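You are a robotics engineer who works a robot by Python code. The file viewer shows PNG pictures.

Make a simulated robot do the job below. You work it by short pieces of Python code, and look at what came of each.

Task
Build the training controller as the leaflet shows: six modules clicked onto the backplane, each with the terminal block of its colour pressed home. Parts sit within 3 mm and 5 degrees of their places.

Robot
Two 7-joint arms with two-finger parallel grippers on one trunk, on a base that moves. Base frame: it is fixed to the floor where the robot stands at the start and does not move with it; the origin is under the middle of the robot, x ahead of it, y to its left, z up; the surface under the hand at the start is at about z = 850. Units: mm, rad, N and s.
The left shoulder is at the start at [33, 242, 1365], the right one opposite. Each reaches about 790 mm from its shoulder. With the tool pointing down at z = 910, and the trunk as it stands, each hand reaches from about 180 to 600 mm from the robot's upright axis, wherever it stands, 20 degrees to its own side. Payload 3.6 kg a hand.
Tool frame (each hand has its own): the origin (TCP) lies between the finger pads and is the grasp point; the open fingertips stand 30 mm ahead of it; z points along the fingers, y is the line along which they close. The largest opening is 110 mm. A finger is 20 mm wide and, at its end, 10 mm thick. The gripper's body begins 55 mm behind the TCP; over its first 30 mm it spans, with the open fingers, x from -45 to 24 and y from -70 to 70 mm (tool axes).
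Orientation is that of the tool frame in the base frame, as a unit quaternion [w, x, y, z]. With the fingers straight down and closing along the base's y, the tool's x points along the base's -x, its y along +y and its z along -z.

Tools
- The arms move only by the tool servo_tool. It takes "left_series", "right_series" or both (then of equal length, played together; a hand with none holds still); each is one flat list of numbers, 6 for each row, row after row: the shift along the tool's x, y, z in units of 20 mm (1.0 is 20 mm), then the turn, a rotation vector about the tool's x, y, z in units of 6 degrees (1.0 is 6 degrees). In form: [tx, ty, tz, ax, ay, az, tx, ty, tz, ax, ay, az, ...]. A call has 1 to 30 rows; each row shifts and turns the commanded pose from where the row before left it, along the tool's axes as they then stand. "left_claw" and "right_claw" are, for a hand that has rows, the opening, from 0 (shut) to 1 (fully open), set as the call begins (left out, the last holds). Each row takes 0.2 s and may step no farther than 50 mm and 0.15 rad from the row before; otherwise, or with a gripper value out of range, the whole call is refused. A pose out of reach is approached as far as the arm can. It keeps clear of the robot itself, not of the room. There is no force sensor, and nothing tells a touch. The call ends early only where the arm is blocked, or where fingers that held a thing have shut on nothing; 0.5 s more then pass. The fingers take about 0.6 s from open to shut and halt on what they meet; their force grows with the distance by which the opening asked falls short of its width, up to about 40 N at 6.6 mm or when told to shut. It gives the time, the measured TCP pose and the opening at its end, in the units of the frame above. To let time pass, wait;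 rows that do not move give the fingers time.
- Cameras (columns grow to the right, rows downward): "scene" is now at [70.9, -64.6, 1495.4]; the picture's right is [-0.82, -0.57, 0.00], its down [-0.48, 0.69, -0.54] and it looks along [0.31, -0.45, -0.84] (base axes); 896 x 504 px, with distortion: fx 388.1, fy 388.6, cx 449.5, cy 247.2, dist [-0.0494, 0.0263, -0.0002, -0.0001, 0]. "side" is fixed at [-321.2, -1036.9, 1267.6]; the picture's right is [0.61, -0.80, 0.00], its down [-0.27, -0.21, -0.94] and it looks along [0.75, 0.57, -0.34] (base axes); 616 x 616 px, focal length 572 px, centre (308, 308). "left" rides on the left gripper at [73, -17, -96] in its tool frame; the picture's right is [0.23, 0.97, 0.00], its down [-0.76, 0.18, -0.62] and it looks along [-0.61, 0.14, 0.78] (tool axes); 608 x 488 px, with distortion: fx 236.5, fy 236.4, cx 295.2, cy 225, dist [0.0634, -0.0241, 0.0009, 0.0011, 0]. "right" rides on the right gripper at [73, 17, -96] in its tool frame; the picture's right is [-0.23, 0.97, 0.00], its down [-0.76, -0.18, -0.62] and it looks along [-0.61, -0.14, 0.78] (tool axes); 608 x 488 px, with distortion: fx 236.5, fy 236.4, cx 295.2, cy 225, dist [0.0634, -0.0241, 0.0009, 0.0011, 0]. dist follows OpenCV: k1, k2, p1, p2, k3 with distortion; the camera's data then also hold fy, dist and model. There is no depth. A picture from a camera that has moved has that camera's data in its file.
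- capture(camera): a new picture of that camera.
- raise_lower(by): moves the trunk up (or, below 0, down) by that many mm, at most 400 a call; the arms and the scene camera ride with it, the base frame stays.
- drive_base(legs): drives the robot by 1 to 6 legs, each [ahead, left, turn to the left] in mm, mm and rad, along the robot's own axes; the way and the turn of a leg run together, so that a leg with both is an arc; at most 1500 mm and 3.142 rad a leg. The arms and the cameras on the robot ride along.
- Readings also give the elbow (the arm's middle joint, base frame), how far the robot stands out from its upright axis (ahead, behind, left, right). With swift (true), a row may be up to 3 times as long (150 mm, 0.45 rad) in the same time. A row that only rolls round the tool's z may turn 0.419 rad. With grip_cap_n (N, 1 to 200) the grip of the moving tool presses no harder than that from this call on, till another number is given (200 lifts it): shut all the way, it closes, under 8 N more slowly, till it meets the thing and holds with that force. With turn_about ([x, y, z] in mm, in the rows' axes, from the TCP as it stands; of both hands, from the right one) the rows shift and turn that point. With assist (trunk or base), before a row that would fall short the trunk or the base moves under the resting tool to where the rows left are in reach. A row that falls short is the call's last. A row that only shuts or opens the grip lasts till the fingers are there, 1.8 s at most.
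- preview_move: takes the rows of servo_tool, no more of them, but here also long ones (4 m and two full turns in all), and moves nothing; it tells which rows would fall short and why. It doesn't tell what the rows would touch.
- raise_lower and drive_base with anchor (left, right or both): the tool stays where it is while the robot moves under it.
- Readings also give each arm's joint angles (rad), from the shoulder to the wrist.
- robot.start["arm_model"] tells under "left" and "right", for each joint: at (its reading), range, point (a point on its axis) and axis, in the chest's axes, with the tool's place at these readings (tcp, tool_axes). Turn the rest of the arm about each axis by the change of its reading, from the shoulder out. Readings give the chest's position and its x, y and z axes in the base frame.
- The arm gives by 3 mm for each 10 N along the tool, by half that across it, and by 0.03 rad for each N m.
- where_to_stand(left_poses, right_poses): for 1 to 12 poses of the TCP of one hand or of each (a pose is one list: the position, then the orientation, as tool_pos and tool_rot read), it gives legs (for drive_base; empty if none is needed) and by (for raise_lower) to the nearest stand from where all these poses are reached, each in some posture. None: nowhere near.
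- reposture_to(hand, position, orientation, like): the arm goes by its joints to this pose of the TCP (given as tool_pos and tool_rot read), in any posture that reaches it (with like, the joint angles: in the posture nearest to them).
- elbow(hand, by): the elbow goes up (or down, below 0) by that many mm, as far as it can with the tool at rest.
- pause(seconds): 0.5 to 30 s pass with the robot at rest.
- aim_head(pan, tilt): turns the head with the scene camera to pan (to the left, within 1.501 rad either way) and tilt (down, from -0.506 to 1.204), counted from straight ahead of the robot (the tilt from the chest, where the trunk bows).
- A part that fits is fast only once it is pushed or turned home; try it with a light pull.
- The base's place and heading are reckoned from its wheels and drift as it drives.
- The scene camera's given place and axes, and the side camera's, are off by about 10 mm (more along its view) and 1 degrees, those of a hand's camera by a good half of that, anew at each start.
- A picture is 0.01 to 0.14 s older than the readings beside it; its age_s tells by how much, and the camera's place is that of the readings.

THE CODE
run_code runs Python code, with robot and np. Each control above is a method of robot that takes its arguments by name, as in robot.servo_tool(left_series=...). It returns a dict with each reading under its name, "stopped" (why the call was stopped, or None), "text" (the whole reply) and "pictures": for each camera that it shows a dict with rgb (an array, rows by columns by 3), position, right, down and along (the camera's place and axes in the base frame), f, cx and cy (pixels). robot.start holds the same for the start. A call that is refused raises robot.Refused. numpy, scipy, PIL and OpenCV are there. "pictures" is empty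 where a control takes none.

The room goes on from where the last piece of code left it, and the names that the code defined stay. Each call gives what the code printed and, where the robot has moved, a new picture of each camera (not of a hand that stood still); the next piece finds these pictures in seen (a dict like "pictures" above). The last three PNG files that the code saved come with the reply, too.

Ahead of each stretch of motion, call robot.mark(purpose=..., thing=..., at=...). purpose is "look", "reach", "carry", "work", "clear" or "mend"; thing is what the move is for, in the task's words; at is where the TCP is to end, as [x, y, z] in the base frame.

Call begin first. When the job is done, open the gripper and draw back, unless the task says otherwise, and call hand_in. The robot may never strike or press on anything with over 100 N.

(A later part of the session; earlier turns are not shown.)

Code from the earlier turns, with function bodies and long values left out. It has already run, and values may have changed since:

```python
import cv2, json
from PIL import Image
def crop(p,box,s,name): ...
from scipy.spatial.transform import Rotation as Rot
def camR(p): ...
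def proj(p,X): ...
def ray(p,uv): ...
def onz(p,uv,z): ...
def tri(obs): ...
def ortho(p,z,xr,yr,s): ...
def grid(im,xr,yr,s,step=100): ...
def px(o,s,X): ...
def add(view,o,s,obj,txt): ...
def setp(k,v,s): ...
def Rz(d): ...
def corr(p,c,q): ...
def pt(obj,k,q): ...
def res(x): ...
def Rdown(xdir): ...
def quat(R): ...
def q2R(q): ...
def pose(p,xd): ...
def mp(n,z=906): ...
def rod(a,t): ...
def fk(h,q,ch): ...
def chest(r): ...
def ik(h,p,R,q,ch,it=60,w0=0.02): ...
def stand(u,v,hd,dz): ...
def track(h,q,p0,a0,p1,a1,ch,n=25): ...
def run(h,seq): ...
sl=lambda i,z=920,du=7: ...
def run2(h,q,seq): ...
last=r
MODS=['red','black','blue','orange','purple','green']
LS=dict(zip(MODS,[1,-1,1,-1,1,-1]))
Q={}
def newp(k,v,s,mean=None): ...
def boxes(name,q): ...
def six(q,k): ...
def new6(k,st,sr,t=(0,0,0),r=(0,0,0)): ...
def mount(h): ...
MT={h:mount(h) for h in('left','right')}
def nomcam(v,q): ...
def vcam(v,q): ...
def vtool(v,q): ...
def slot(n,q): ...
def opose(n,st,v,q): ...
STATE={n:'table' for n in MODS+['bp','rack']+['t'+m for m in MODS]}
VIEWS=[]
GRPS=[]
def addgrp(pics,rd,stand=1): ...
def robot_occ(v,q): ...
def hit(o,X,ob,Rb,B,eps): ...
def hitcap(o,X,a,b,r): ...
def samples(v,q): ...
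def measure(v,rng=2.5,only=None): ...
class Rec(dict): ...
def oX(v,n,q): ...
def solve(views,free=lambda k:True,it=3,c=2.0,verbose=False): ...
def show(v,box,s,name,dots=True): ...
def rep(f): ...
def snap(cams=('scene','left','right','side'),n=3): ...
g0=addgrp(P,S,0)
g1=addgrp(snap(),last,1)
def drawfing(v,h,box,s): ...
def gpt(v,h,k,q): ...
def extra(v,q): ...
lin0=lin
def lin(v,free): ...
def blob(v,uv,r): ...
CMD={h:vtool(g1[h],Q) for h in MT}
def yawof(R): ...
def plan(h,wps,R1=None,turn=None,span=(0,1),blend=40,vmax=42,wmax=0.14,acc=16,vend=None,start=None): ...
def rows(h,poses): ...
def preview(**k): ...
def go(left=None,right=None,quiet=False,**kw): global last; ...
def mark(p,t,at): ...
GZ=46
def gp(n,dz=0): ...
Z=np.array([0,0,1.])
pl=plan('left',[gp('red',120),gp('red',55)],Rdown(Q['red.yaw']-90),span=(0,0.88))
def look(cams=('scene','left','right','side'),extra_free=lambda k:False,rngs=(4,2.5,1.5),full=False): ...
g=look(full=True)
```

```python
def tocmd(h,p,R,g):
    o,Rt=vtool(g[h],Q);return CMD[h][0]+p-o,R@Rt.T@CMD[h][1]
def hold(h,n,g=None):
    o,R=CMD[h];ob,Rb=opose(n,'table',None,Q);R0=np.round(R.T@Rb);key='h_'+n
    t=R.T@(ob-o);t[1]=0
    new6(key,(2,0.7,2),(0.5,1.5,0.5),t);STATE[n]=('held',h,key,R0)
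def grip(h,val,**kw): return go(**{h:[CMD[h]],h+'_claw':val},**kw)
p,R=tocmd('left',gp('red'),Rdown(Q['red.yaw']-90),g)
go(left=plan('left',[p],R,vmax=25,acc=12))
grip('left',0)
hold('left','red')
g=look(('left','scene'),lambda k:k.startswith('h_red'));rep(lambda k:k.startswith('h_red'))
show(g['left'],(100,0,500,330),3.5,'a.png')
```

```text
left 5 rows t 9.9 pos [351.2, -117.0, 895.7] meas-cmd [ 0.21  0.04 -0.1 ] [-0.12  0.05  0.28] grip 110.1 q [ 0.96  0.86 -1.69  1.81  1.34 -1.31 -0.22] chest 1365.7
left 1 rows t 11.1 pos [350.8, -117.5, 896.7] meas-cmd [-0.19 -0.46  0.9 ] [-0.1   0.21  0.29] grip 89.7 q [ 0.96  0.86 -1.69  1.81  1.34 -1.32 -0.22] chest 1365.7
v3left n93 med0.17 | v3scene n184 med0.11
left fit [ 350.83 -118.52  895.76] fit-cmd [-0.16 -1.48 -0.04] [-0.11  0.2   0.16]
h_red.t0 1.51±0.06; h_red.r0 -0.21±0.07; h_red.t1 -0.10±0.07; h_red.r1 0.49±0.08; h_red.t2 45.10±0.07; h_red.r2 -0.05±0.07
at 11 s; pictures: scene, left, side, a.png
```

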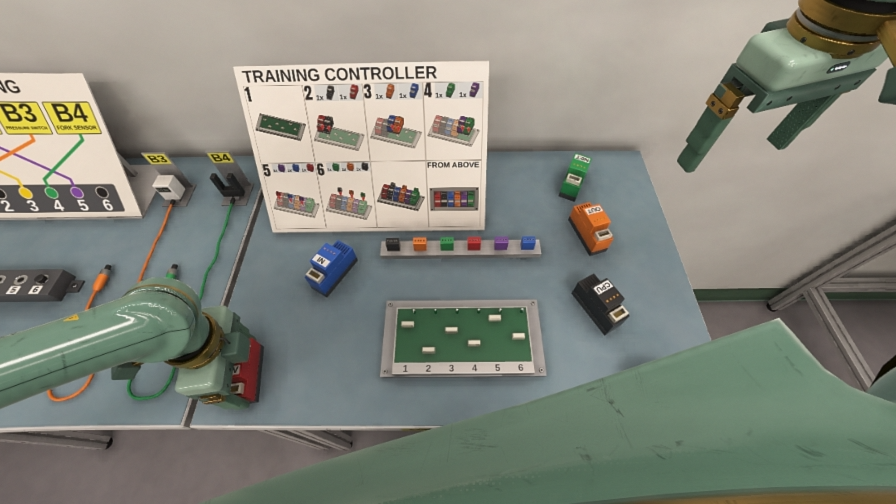

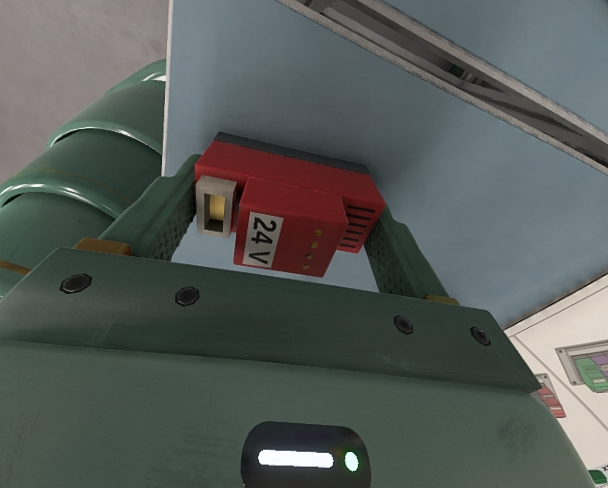

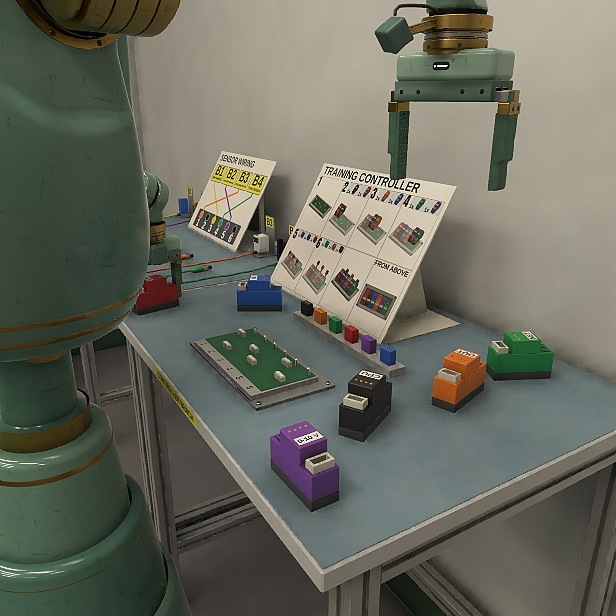

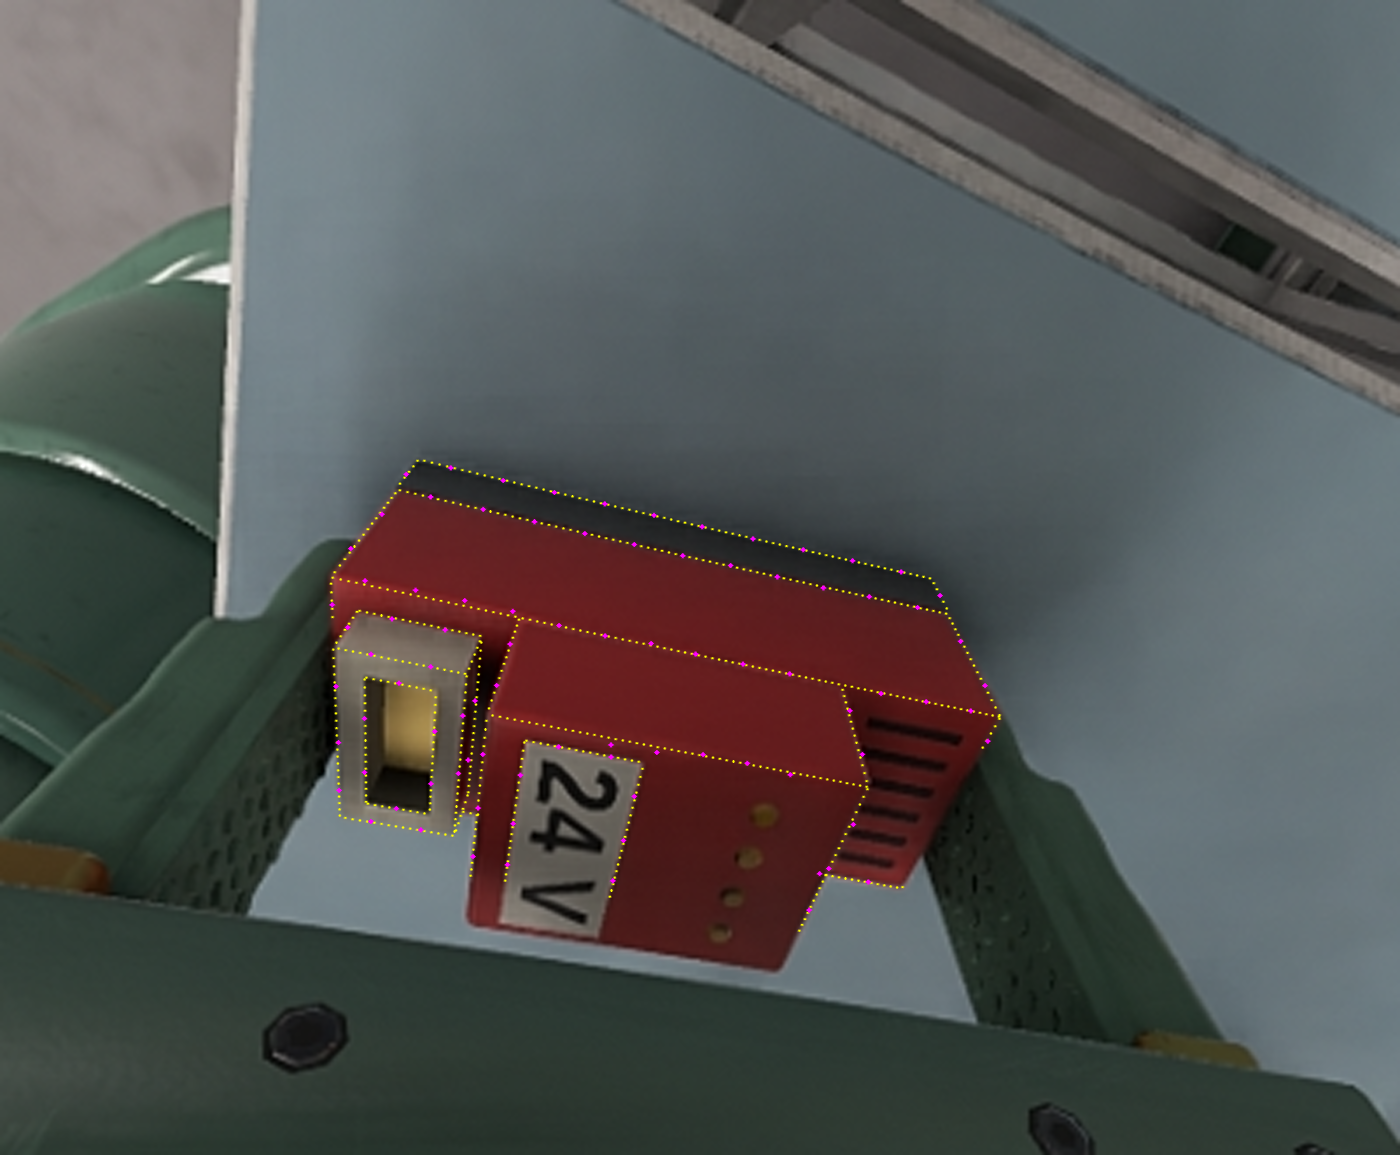

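```python
ro0=robot_occ
def robot_occ(v,q):
    bx,caps=ro0(v,q)
    if v['cam'] in MT: bx[0 if v['cam']=='left' else 1][2][4]=[-45,-58,-115,23.3,58,-56]
    return bx,caps
def target(n,g=None):
    if n in MODS: return slot(n,Q)
    o,R=opose(n[1:],STATE[n[1:]],None,Q);return o+R@[Q['ca'],0,Q['Hc']],(R if LS[n[1:]]<0 else R@Rz(180))
def seat_tool(n):
    _,h,key,R0=STATE[n];t,dR=six(Q,key);ob,Rb=target(n);R=Rb@(dR@R0).T;return ob-R@t,R
def err(n,g):
    h=STATE[n][1];ob,Rb=opose(n,g[h]['state'][n],g[h],Q);ot,Rt=target(n);B=Rz(Q['bp.yaw'])
    e=(ob-ot)@B;print(n,'offset from seat (u,v,z)',e,'deg',np.degrees(Rot.from_matrix(Rb@Rt.T).as_rotvec())@B,'in hand',np.array([Q[STATE[n][2]+'.'+a] for a in('t0','t1','t2','r0','r1','r2')]));return e
def rehold(n):
    _,h,key,R0=STATE[n];k2=f'h_{n}{len(GRPS)}'
    new6(k2,(1,0.3,2),(0.3,1,0.3),[Q[f'{key}.t{i}'] for i in range(3)],[Q[f'{key}.r{i}'] for i in range(3)]);STATE[n]=('held',h,k2,R0);return lambda k:k.startswith(k2)
p,R=seat_tool('red')
pl=plan('left',[CMD['left'][0]+55*Z,p+42*Z,p+17*Z],R,span=(0.1,0.85),blend=35);preview(left=pl)
mark('carry','red module',p)
go(left=pl)
g=look(extra_free=rehold('red'),full=True);err('red',g)
show(g['left'],(100,0,500,330),3.5,'a.png');show(g['side'],(170,240,350,420),6,'b.png')
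```

```text
every row is in reach
left 11 rows t 13.7 pos [316.2, -375.9, 929.0] meas-cmd [-0.62  0.06  1.25] [-0.2   0.07  0.29] grip 89.7 q [ 1.04  0.16 -1.72  1.58  1.49 -1.62  0.14] chest 1365.7
v4scene n127 med0.11 | v4left n189 med0.18 | v4right n136 med0.24 | v4side n262 med0.11
left fit [ 316.95 -376.25  928.66] fit-cmd [ 0.13 -0.29  0.92] [-0.19  0.16  0.15]
right fit [ 261.48 -770.21 1200.63] fit-cmd [-0.18  0.03 -0.18] [0.02 0.03 0.01]
red offset from seat (u,v,z) [ 0.14 -0.68 17.54] deg [-0.25  0.14  0.2 ] in hand [ 1.32 -0.13 45.36 -0.15  0.47 -0.07]
at 14 s; pictures: scene, left, side, a.png, b.png
```

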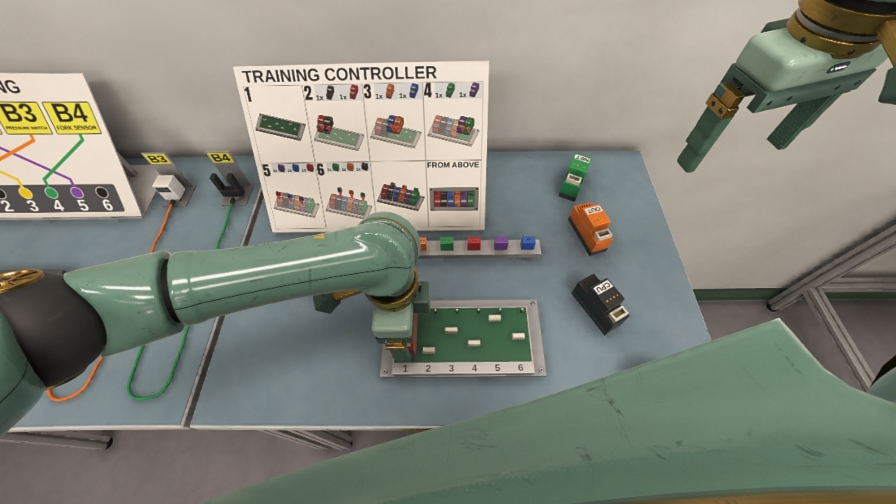

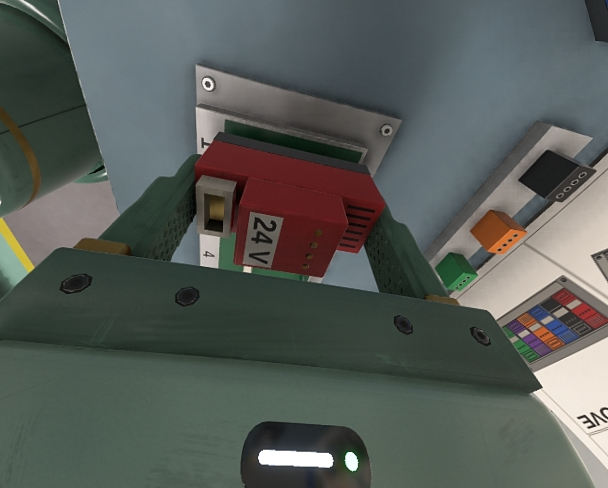

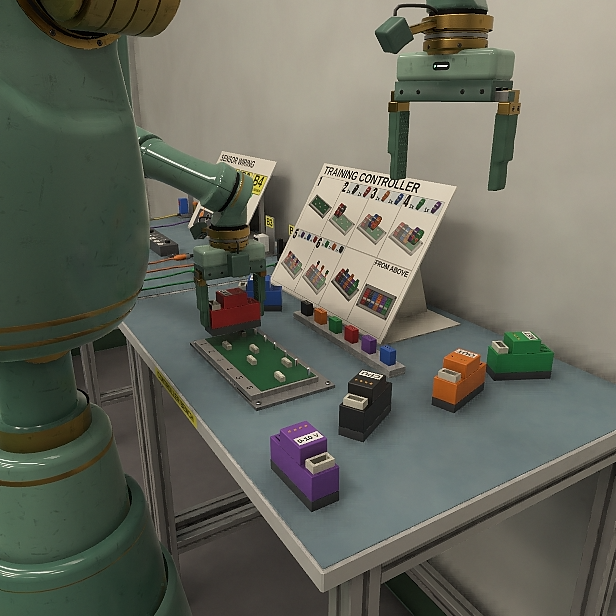

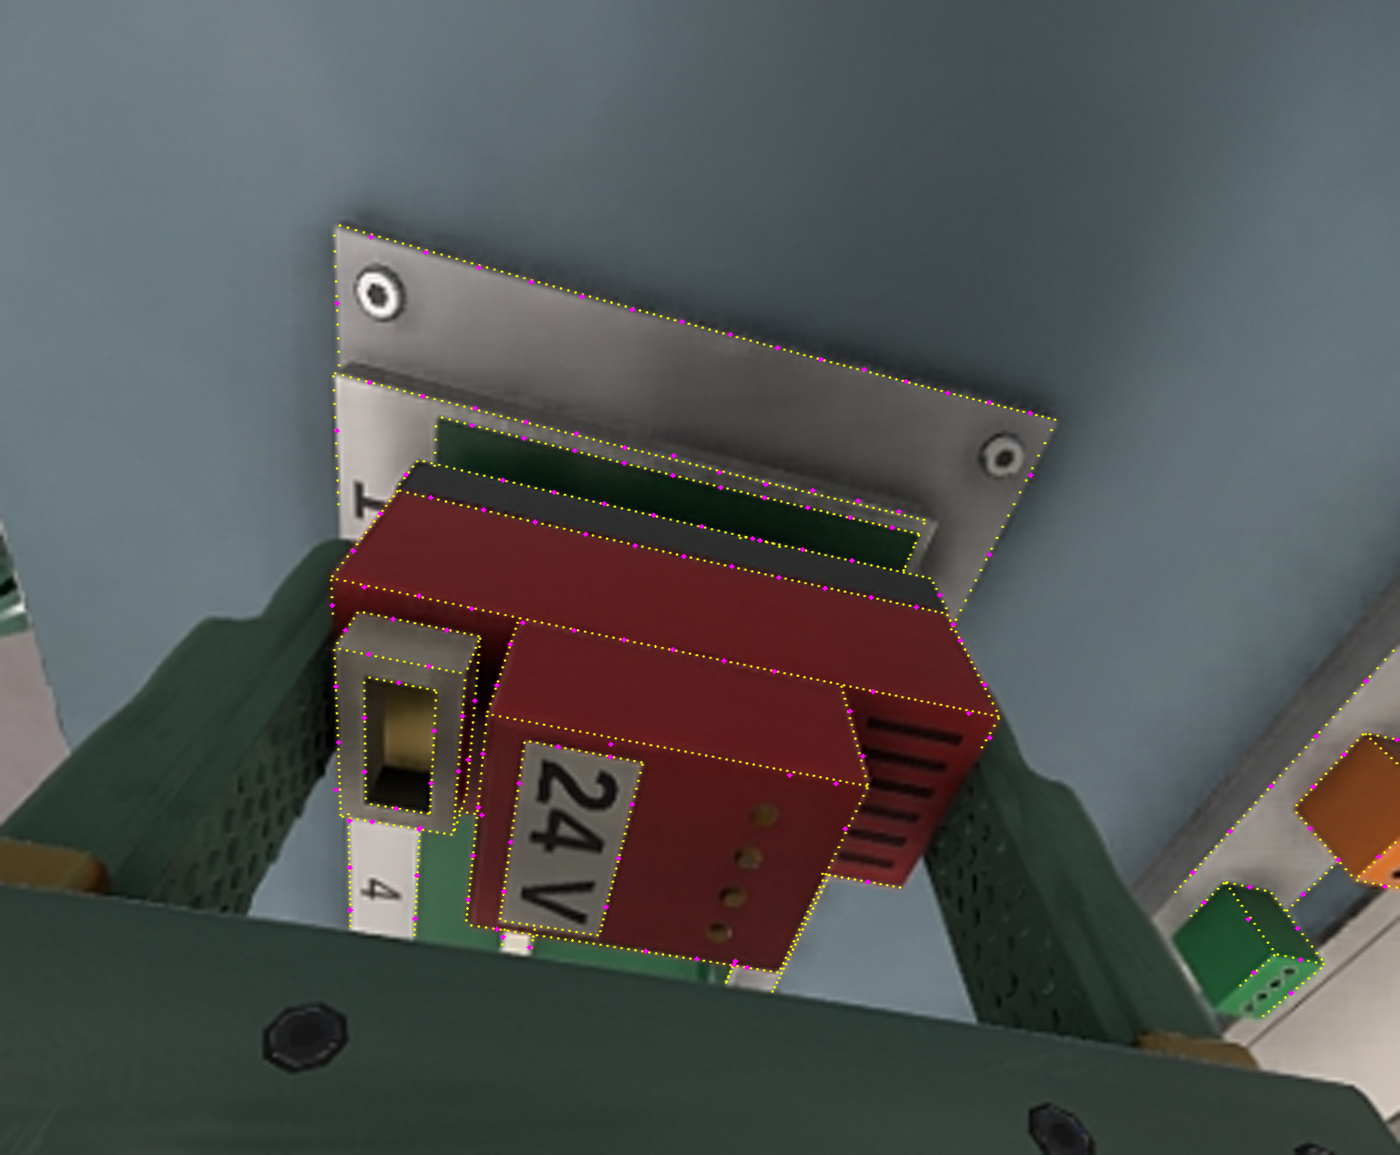

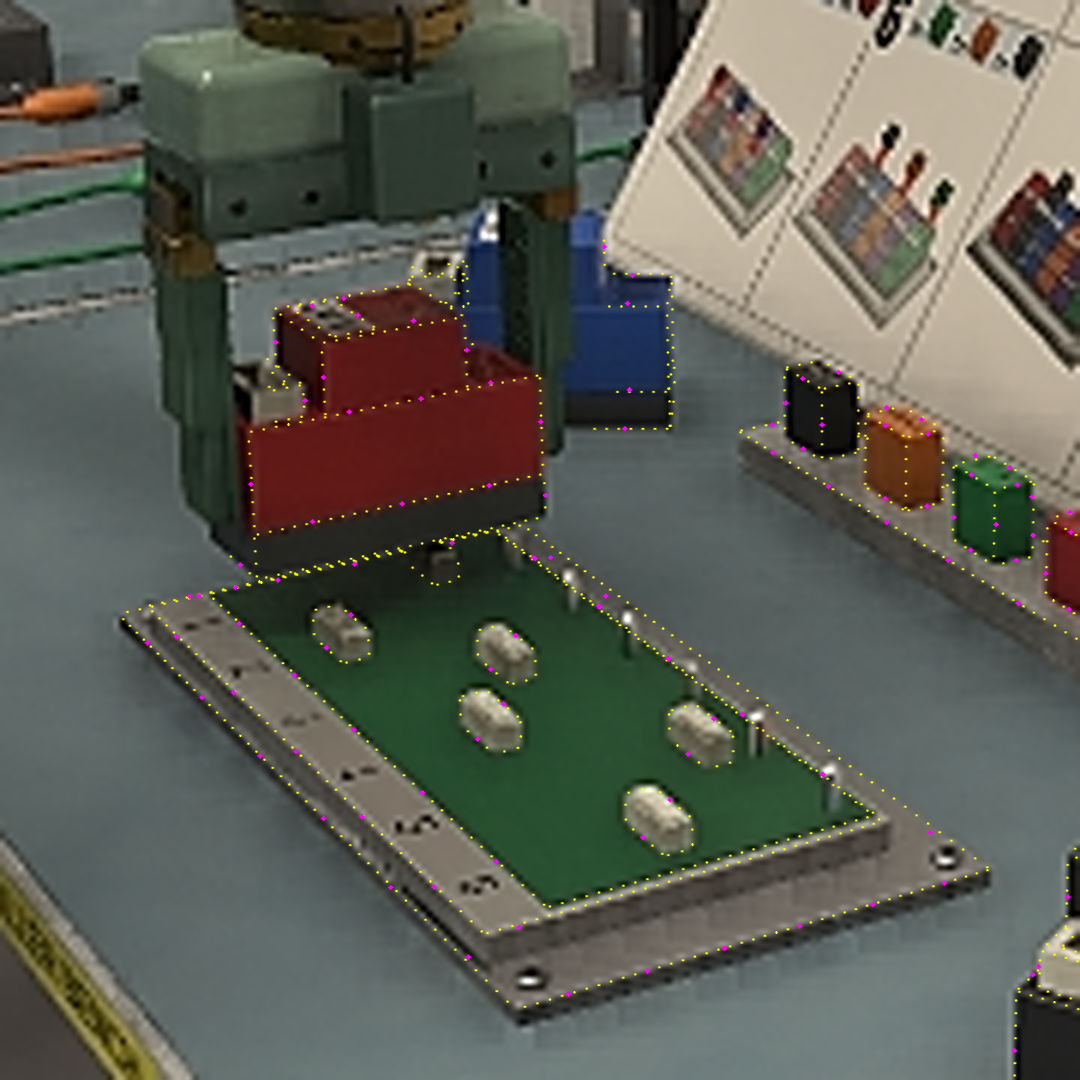

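```python
Q['u1']=48.4;Q['gv']=218.6;Q['qv']=223
for _ in range(2):
    for v in VIEWS: measure(v,1.5)
    solve(VIEWS,it=2)
rep(lambda k:'.' not in k);err('red',g)
def lower(n,g,dz,zs=None):
    global SEAT
    h=STATE[n][1];SEAT=tocmd(h,*seat_tool(n),g);p,R=SEAT;z0=(CMD[h][0]-p)[2]
    zs=zs or [z0-2]+list(np.linspace(z0-2,dz,int(np.ceil((z0-2-dz)/3.5))+1)[1:])
    return go(**{h:[(p+z*Z,R) for z in zs]})
mark('work','red module',seat_tool('red')[0])
lower('red',g,-2)
g=look(('left','side'),rehold('red'));err('red',g)
show(g['left'],(100,0,500,330),3,'a.png');show(g['side'],(170,240,350,420),5,'b.png')
```

```text
L 89.29±0.11; W 34.75±0.06; H 43.70±0.08; hf 13.27±0.07; Lf 89.81±0.13; Wf 35.11±0.08; hl 43.57±0.07; hw 34.53±0.07; Ht 65.41±0.09; ca 33.97±0.05; cl 15.13±0.06; cw 27.07±0.09; Hc 52.90±0.11; ol 8.51±0.06; ow 20.63±0.11; la 10.82±0.03; ll 13.23±0.05; lw 29.98±0.14; pu 131.40±0.16; pv 263.09±0.25; ph 5.28±0.11; u0 -63.58±0.14; u1 48.63±0.13; qv 223.25±0.27; qh 14.48±0.14; g0 -45.95±0.09; g1 46.33±0.12; gv 218.04±0.28; gh 15.72±0.11; pitch 36.31±0.07; kl 7.73±0.09; kw 20.03±0.27; kz 24.31±0.18; zt 850.03±0.71; rl 32.35±0.12; rw 299.94±0.32; rh 13.23±0.09; bl 13.62±0.07; bw 23.43±0.07; bh 24.21±0.07; k1 16.21±0.12; k2 -28.01±0.13; k3 5.23±0.11; k4 -16.97±0.11; k5 26.16±0.12; k6 -5.85±0.11; fw 0.88±0.20; fz 29.73±0.61; fx 9.38±0.15; sx 23.06±0.27; sy1 25.27±0.11; sy2 46.09±0.17; sz -64.51±0.66
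red offset from seat (u,v,z) [ 0.17 -0.77 17.53] deg [-0.24  0.12  0.18] in hand [ 1.4  -0.12 45.16 -0.13  0.48 -0.05]
left 7 rows t 15.4 pos [316.8, -375.5, 911.7] meas-cmd [ 0.02 -0.18  3.49] [ 0.04 -0.14  0.21] grip 89.7 q [ 1.01  0.15 -1.73  1.52  1.45 -1.59  0.12] chest 1365.8
v5left n180 med0.17 | v5side n245 med0.10
left fit [ 316.86 -376.02  911.2 ] fit-cmd [ 0.08 -0.69  2.98] [ 0.12 -0.13  0.23]
red offset from seat (u,v,z) [ 0.21 -0.09  0.35] deg [ 0.39 -0.14  0.13] in hand [ 1.42 -0.09 45.1  -0.15  0.47 -0.06]
at 15 s; pictures: scene, left, side, a.png, b.png
```

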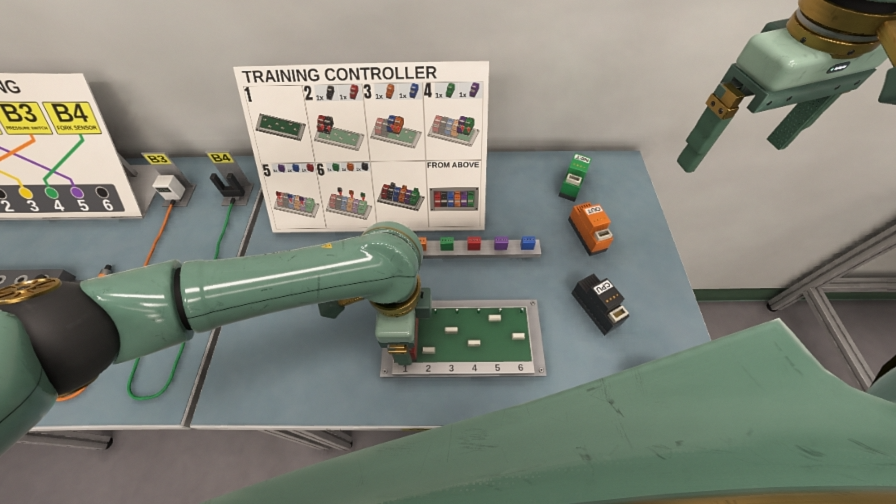

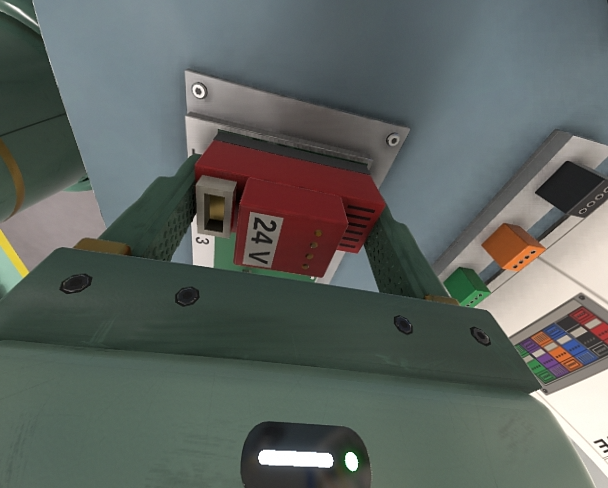

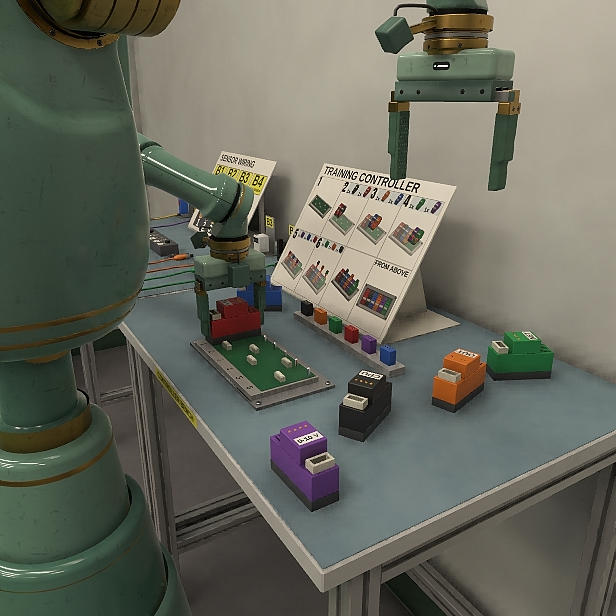

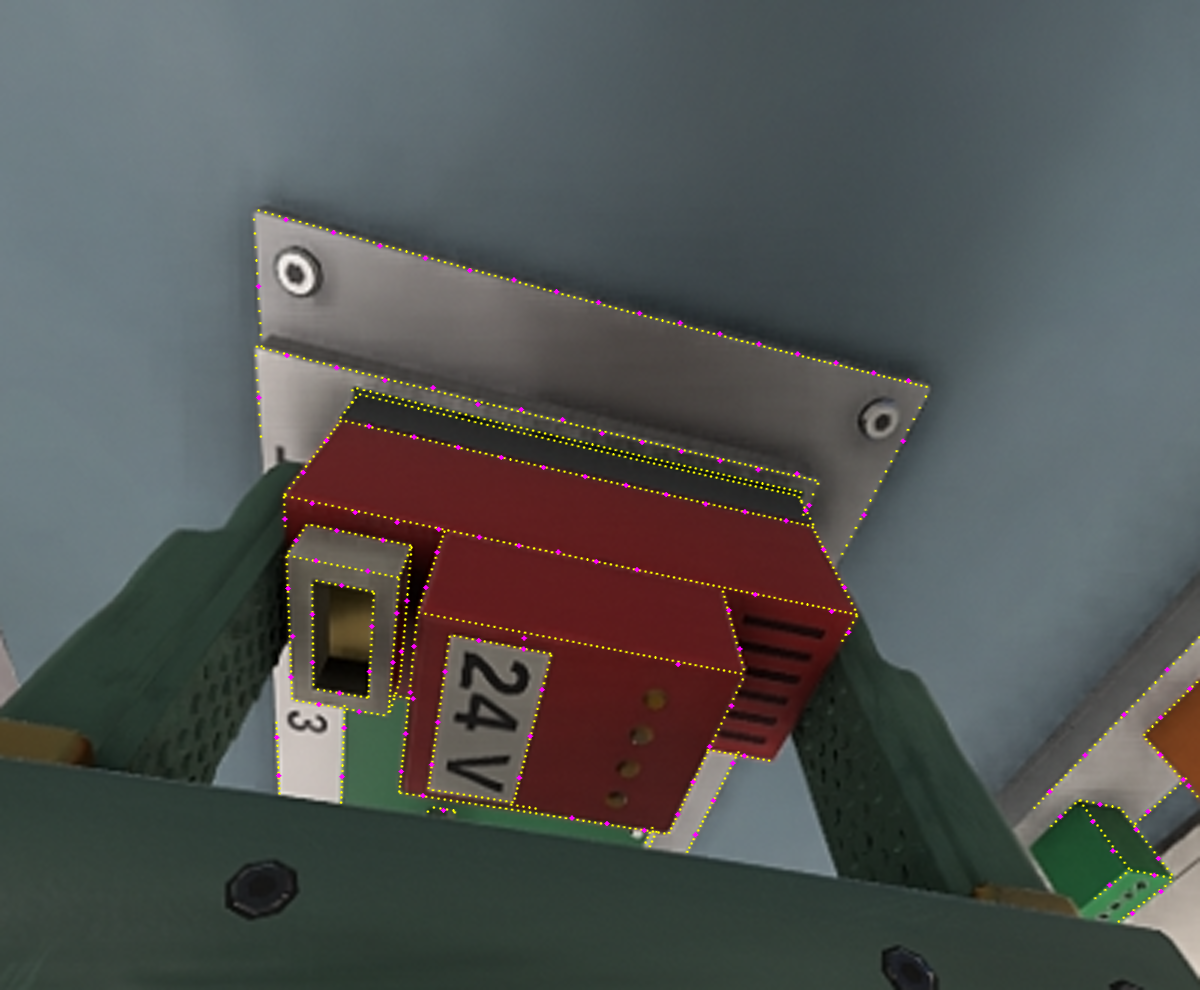

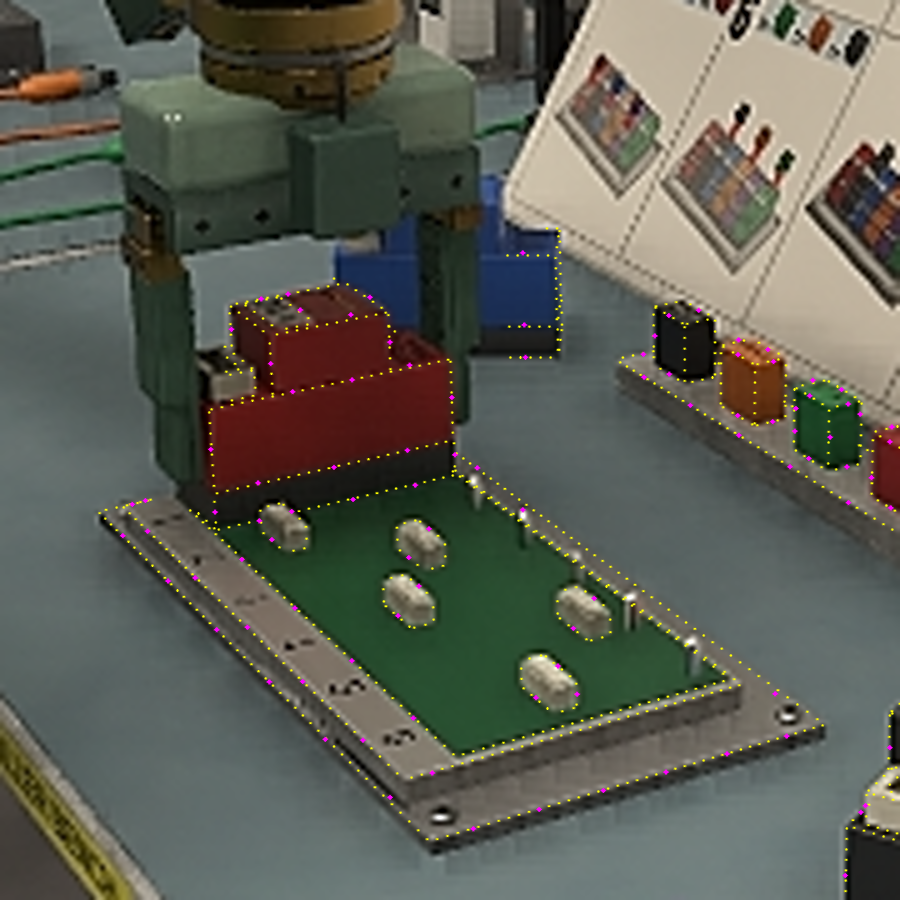

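```python
def zto(n,zs):
    h=STATE[n][1];p,R=SEAT;return go(**{h:[(p+z*Z,R) for z in zs]})
def chk(n):
    global g
    g=look((STATE[n][1],'side'),rehold(n));return err(n,g)
zto('red',[-4.5,-7,-9]);chk('red')
zto('red',[-4,0,2]);chk('red')
```

```text
left 3 rows t 16.1 pos [316.8, -375.5, 911.7] meas-cmd [ 0.02 -0.18 10.49] [ 0.04 -0.14  0.21] grip 89.7 q [ 1.01  0.14 -1.73  1.52  1.45 -1.59  0.11] chest 1366.1
v6left n181 med0.18 | v6side n246 med0.11
left fit [ 316.84 -376.05  911.16] fit-cmd [ 0.06 -0.73  9.95] [ 0.13 -0.15  0.24]
red offset from seat (u,v,z) [ 0.21 -0.14  0.3 ] deg [ 0.39 -0.16  0.12] in hand [ 1.4  -0.08 45.11 -0.16  0.46 -0.05]
left 3 rows t 16.9 pos [316.8, -375.5, 911.7] meas-cmd [ 0.02 -0.18 -0.51] [0.07 0.01 0.21] grip 89.7 q [ 1.01  0.15 -1.73  1.53  1.45 -1.59  0.12] chest 1365.8
v7left n180 med0.17 | v7side n245 med0.11
left fit [ 316.9  -376.03  911.19] fit-cmd [ 0.11 -0.71 -1.03] [ 0.13 -0.12  0.23]
red offset from seat (u,v,z) [ 0.23 -0.11  0.32] deg [ 0.39 -0.12  0.11] in hand [ 1.41 -0.09 45.12 -0.15  0.48 -0.06]
at 17 s; pictures: scene, side
```

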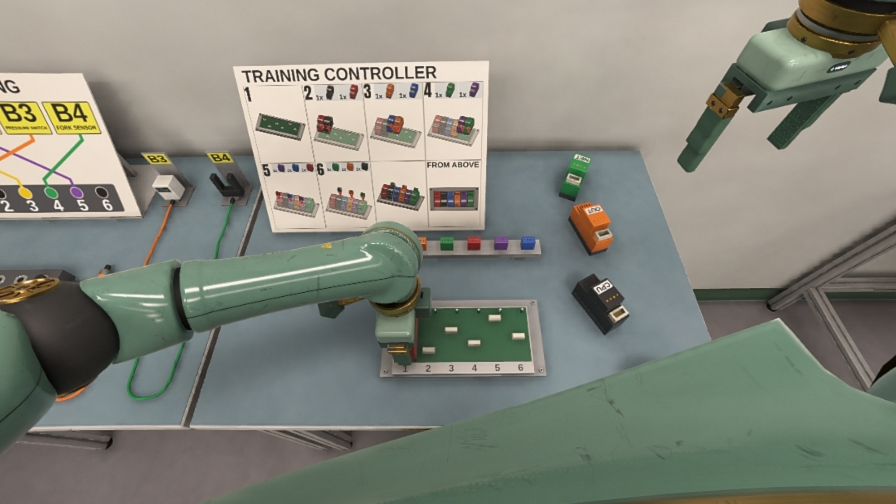

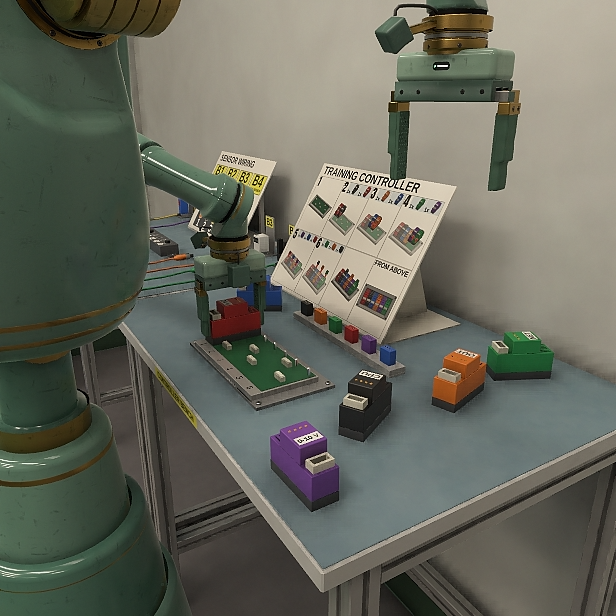

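```python
zto('red',[3.5]);chk('red')
```

```text
left 1 rows t 17.2 pos [316.8, -375.5, 911.7] meas-cmd [ 0.02 -0.18 -2.01] [0.07 0.01 0.21] grip 89.7 q [ 1.01  0.15 -1.73  1.53  1.45 -1.59  0.12] chest 1365.9
v8left n179 med0.18 | v8side n245 med0.11
left fit [ 316.91 -376.03  911.2 ] fit-cmd [ 0.12 -0.71 -2.52] [ 0.12 -0.11  0.23]
red offset from seat (u,v,z) [ 0.24 -0.11  0.33] deg [ 0.39 -0.12  0.12] in hand [ 1.4  -0.09 45.12 -0.16  0.48 -0.06]
at 17 s; pictures: scene, side
```

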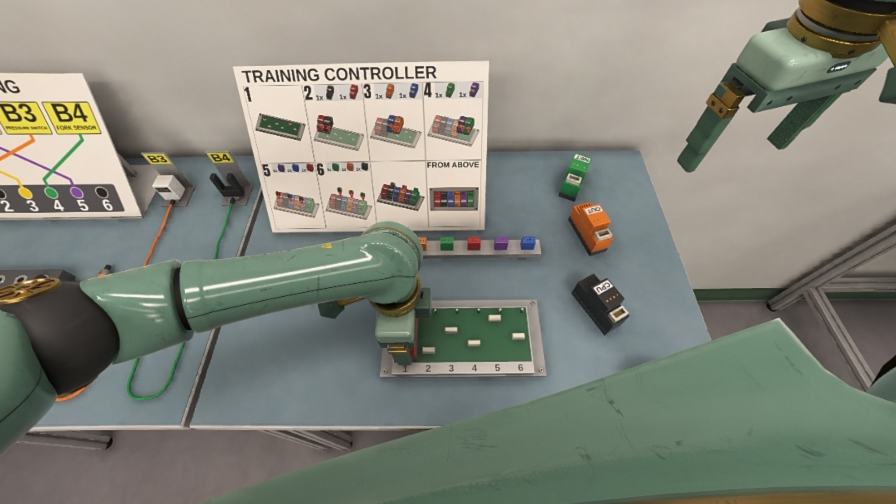

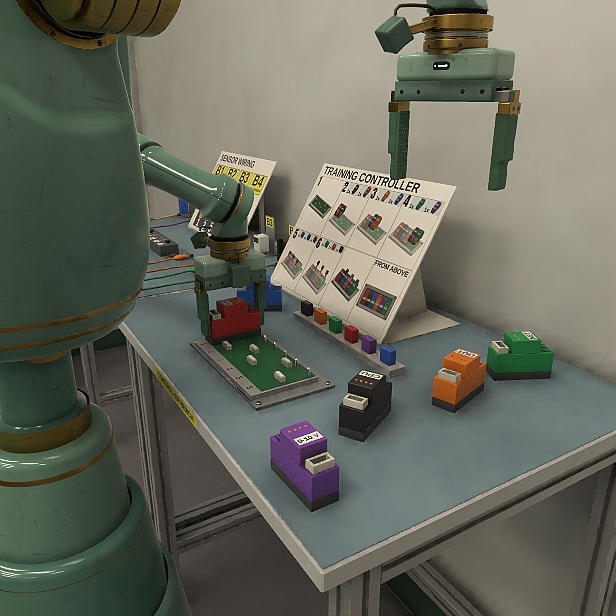

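```python
def setdown(n):
    e=err(n,g);new6('s_'+n,1.0,0.7,e);STATE[n]=('set','s_'+n)
def release(n,val):
    h=STATE[n][1];p,R=SEAT;setdown(n);go(**{h:[(p+0.5*Z,R)]*2,h+'_claw':val})
mark('clear','red module',SEAT[0]+60*Z)
release('red',1.0)
pl=plan('left',[CMD['left'][0]+80*Z,gp('blue',92),gp('blue',58)],Rdown(Q['blue.yaw']-90),span=(0.2,0.9),blend=30);preview(left=pl)
mark('reach','blue module',gp('blue'))
go(left=pl)
chh=chest(last);qa=np.array(last['right_joint angles'])
pb=gp('black',115);Rb_=Rdown(Q['black.yaw']-90)
qb,e=ik('right',pb,Rb_,[0.4,1.1,-1.0,2.1,1.6,-1.7,2.6],chh,200,w0=0);print(qb,e)
for s in np.linspace(0,1,11):
    p_,R_,pts,_=fk('right',qa*(1-s)+qb*s,chh);print(round(s,1),p_,R_[:,2],pts[3])
```

```text
red offset from seat (u,v,z) [ 0.24 -0.11  0.33] deg [ 0.39 -0.12  0.12] in hand [ 1.4  -0.09 45.12 -0.16  0.48 -0.06]
left 2 rows t 17.9 pos [317.2, -375.9, 911.2] meas-cmd [ 0.42 -0.58  0.49] [0.16 0.08 0.47] grip 109.6 q [ 1.01  0.14 -1.73  1.52  1.45 -1.59  0.12] chest 1366.1
every row is in reach
left 11 rows t 20.5 pos [483.6, -288.1, 953.1] meas-cmd [ 0.77 -0.35 -0.93] [-0.25  0.04 -0.16] grip 109.6 q [ 1.12  0.27 -1.51  1.19  1.63 -1.59 -0.98] chest 1366.1
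[ 0.43  1.3  -0.89  2.23  1.55 -1.63  2.73] 2.808367041772623e-06
0.0 [ 261.25 -770.74 1201.74] [ 0.  0. -1.] [   3.76 -864.81 1485.23]
0.1 [ 280.82 -713.8  1194.46] [ 0.13  0.34 -0.93] [  -1.79 -872.57 1464.52]
0.2 [ 310.2  -671.3  1207.56] [ 0.31  0.58 -0.75] [  -5.57 -878.82 1443.12]
0.3 [ 345.71 -654.25 1228.13] [ 0.52  0.67 -0.53] [  -7.53 -883.54 1421.27]
0.4 [ 380.31 -663.84 1239.65] [ 0.71  0.6  -0.36] [  -7.64 -886.71 1399.19]
0.5 [ 405.31 -691.   1229.25] [ 0.85  0.42 -0.3 ] [  -5.88 -888.33 1377.13]
0.6 [ 412.73 -720.72 1193.38] [ 0.9   0.21 -0.39] [  -2.29 -888.4  1355.32]
0.7 [ 397.69 -738.81 1139.29] [ 0.82  0.05 -0.57] [   3.09 -886.94 1333.98]
0.8 [ 360.19 -737.93 1081.54] [ 0.62 -0.03 -0.78] [  10.19 -883.96 1313.34]
0.9 [ 305.53 -719.89 1035.54] [ 0.33 -0.03 -0.94] [  18.9 -879.5 1293.6]
1.0 [ 243.22 -693.36 1011.03] [ 0. -0. -1.] [  29.11 -873.6  1274.94]
at 21 s; pictures: scene, left, side
```

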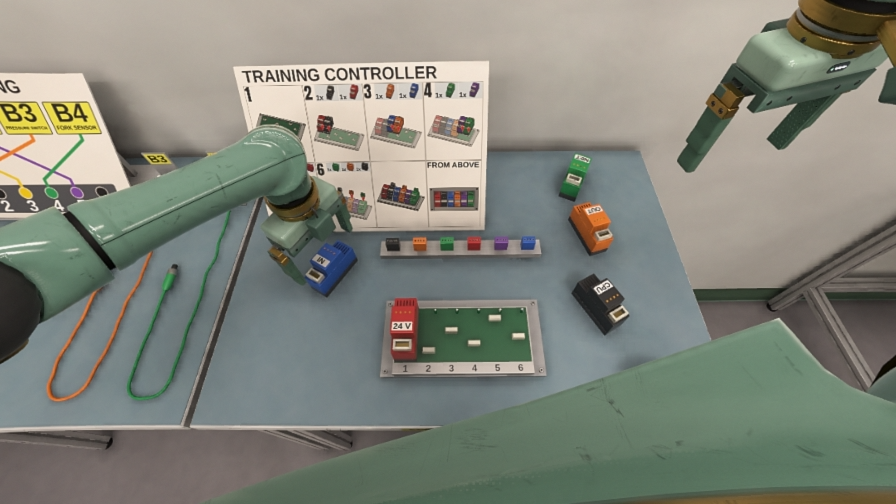

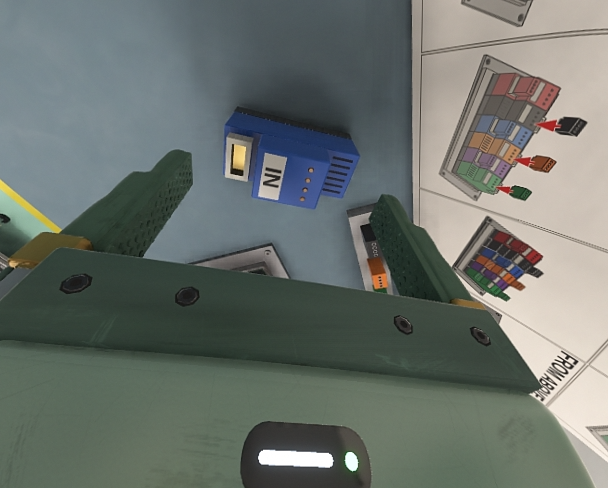

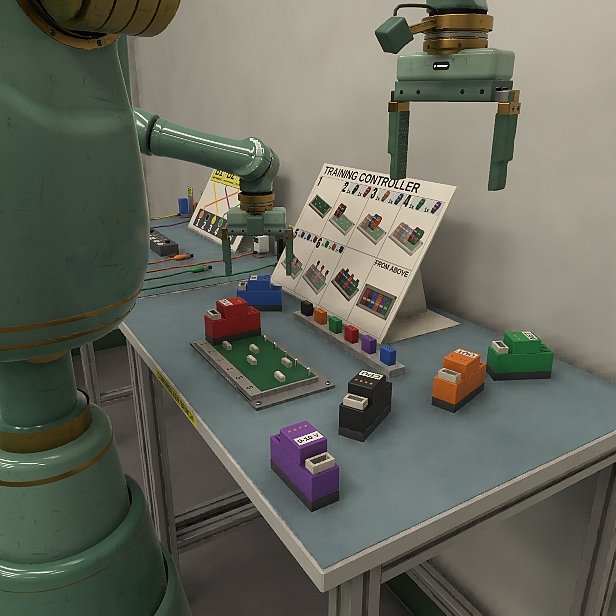

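```python
g=look(extra_free=lambda k:k.startswith('s_'),full=True);rep(lambda k:k.startswith(('s_','blue')))
crop(g['left']['pic'],(420,30,608,320),4,'a.png')
pb=gp('black',105)
qb,e=ik('right',pb,Rb_,[0.2,1.05,-0.6,2.2,1.55,-1.9,2.65],chh,200,w0=0);print(qb,e)
mark('reach','black module',gp('black'))
last=robot.reposture_to(hand='right',position=[float(a) for a in pb],orientation=quat(Rb_),like=[float(a) for a in qb]);print(last['text'])
CMD['right']=(pb,Rb_)
g=look(full=True);rep(lambda k:k.startswith(('black','right')))
show(g['right'],(100,0,500,330),3,'b.png')
```

```text
v9scene n180 med0.10 | v9left n84 med0.20 | v9right n118 med0.21 | v9side n257 med0.10
left fit [ 482.02 -288.66  952.68] fit-cmd [-0.82 -0.91 -1.34] [-0.28  0.19 -0.09]
right fit [ 261.49 -769.78 1201.05] fit-cmd [-0.17  0.46  0.24] [-0.01  0.06  0.01]
blue.x 482.62±0.27; blue.y -287.67±0.28; blue.yaw 127.39±0.09; s_red.t0 0.15±0.26; s_red.r0 0.03±0.41; s_red.t1 -0.28±0.42; s_red.r1 0.21±0.24; s_red.t2 0.22±0.23; s_red.r2 -0.08±0.39
[ 0.11  1.16 -0.52  2.21  1.54 -1.8   2.71] 5.670668324505698e-07
t: 26.4
left_tool_pos: [483.6, -287.9, 953.4]
left_tool_rot: [0.003, 0.947, 0.32, 0.0]
left_grip_width: 109.6
left_joint angles: [1.117, 0.274, -1.508, 1.19, 1.628, -1.588, -0.979]
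left_elbow: [318.7, -60.6, 1221.1]
right_tool_pos: [242.9, -691.9, 1001.3]
right_tool_rot: [-0.001, 0.662, 0.75, 0.0]
right_grip_width: 109.9
right_joint angles: [0.129, 1.18, -0.552, 2.208, 1.545, -1.775, 2.704]
right_elbow: [9.9, -858.4, 1234.3]
trunk travel left (down, up): [-479.0, 284.0]
robot x, y, heading: [-11.6, -326.4, -0.091]
stands out: [553.0, 290.0, 366.0, 601.0]
chest position: [0.6, -333.0, 1366.3]
chest axes: [[0.9954, -0.0894, -0.0352], [0.0895, 0.996, 0.0002], [0.035, -0.0033, 0.9994]]
head pan, tilt: [-0.278, 1.0]
v10scene n154 med0.10 | v10left n83 med0.20 | v10right n114 med0.22 | v10side n235 med0.11
left fit [ 482.24 -288.35  952.97] fit-cmd [-0.59 -0.6  -1.06] [-0.25  0.09 -0.03]
right fit [ 242.64 -693.08 1000.73] fit-cmd [-0.22  0.04 -0.24] [0.13 0.05 0.06]
black.x 243.08±0.27; black.y -693.10±0.27; black.yaw 187.02±0.07; right.t0 1.19±0.12; right.r0 -0.41±0.05; right.t1 -1.18±0.36; right.r1 -0.44±0.05; right.t2 1.56±0.48; right.r2 0.46±0.05
at 26 s; pictures: scene, right, side, a.png, b.png
```

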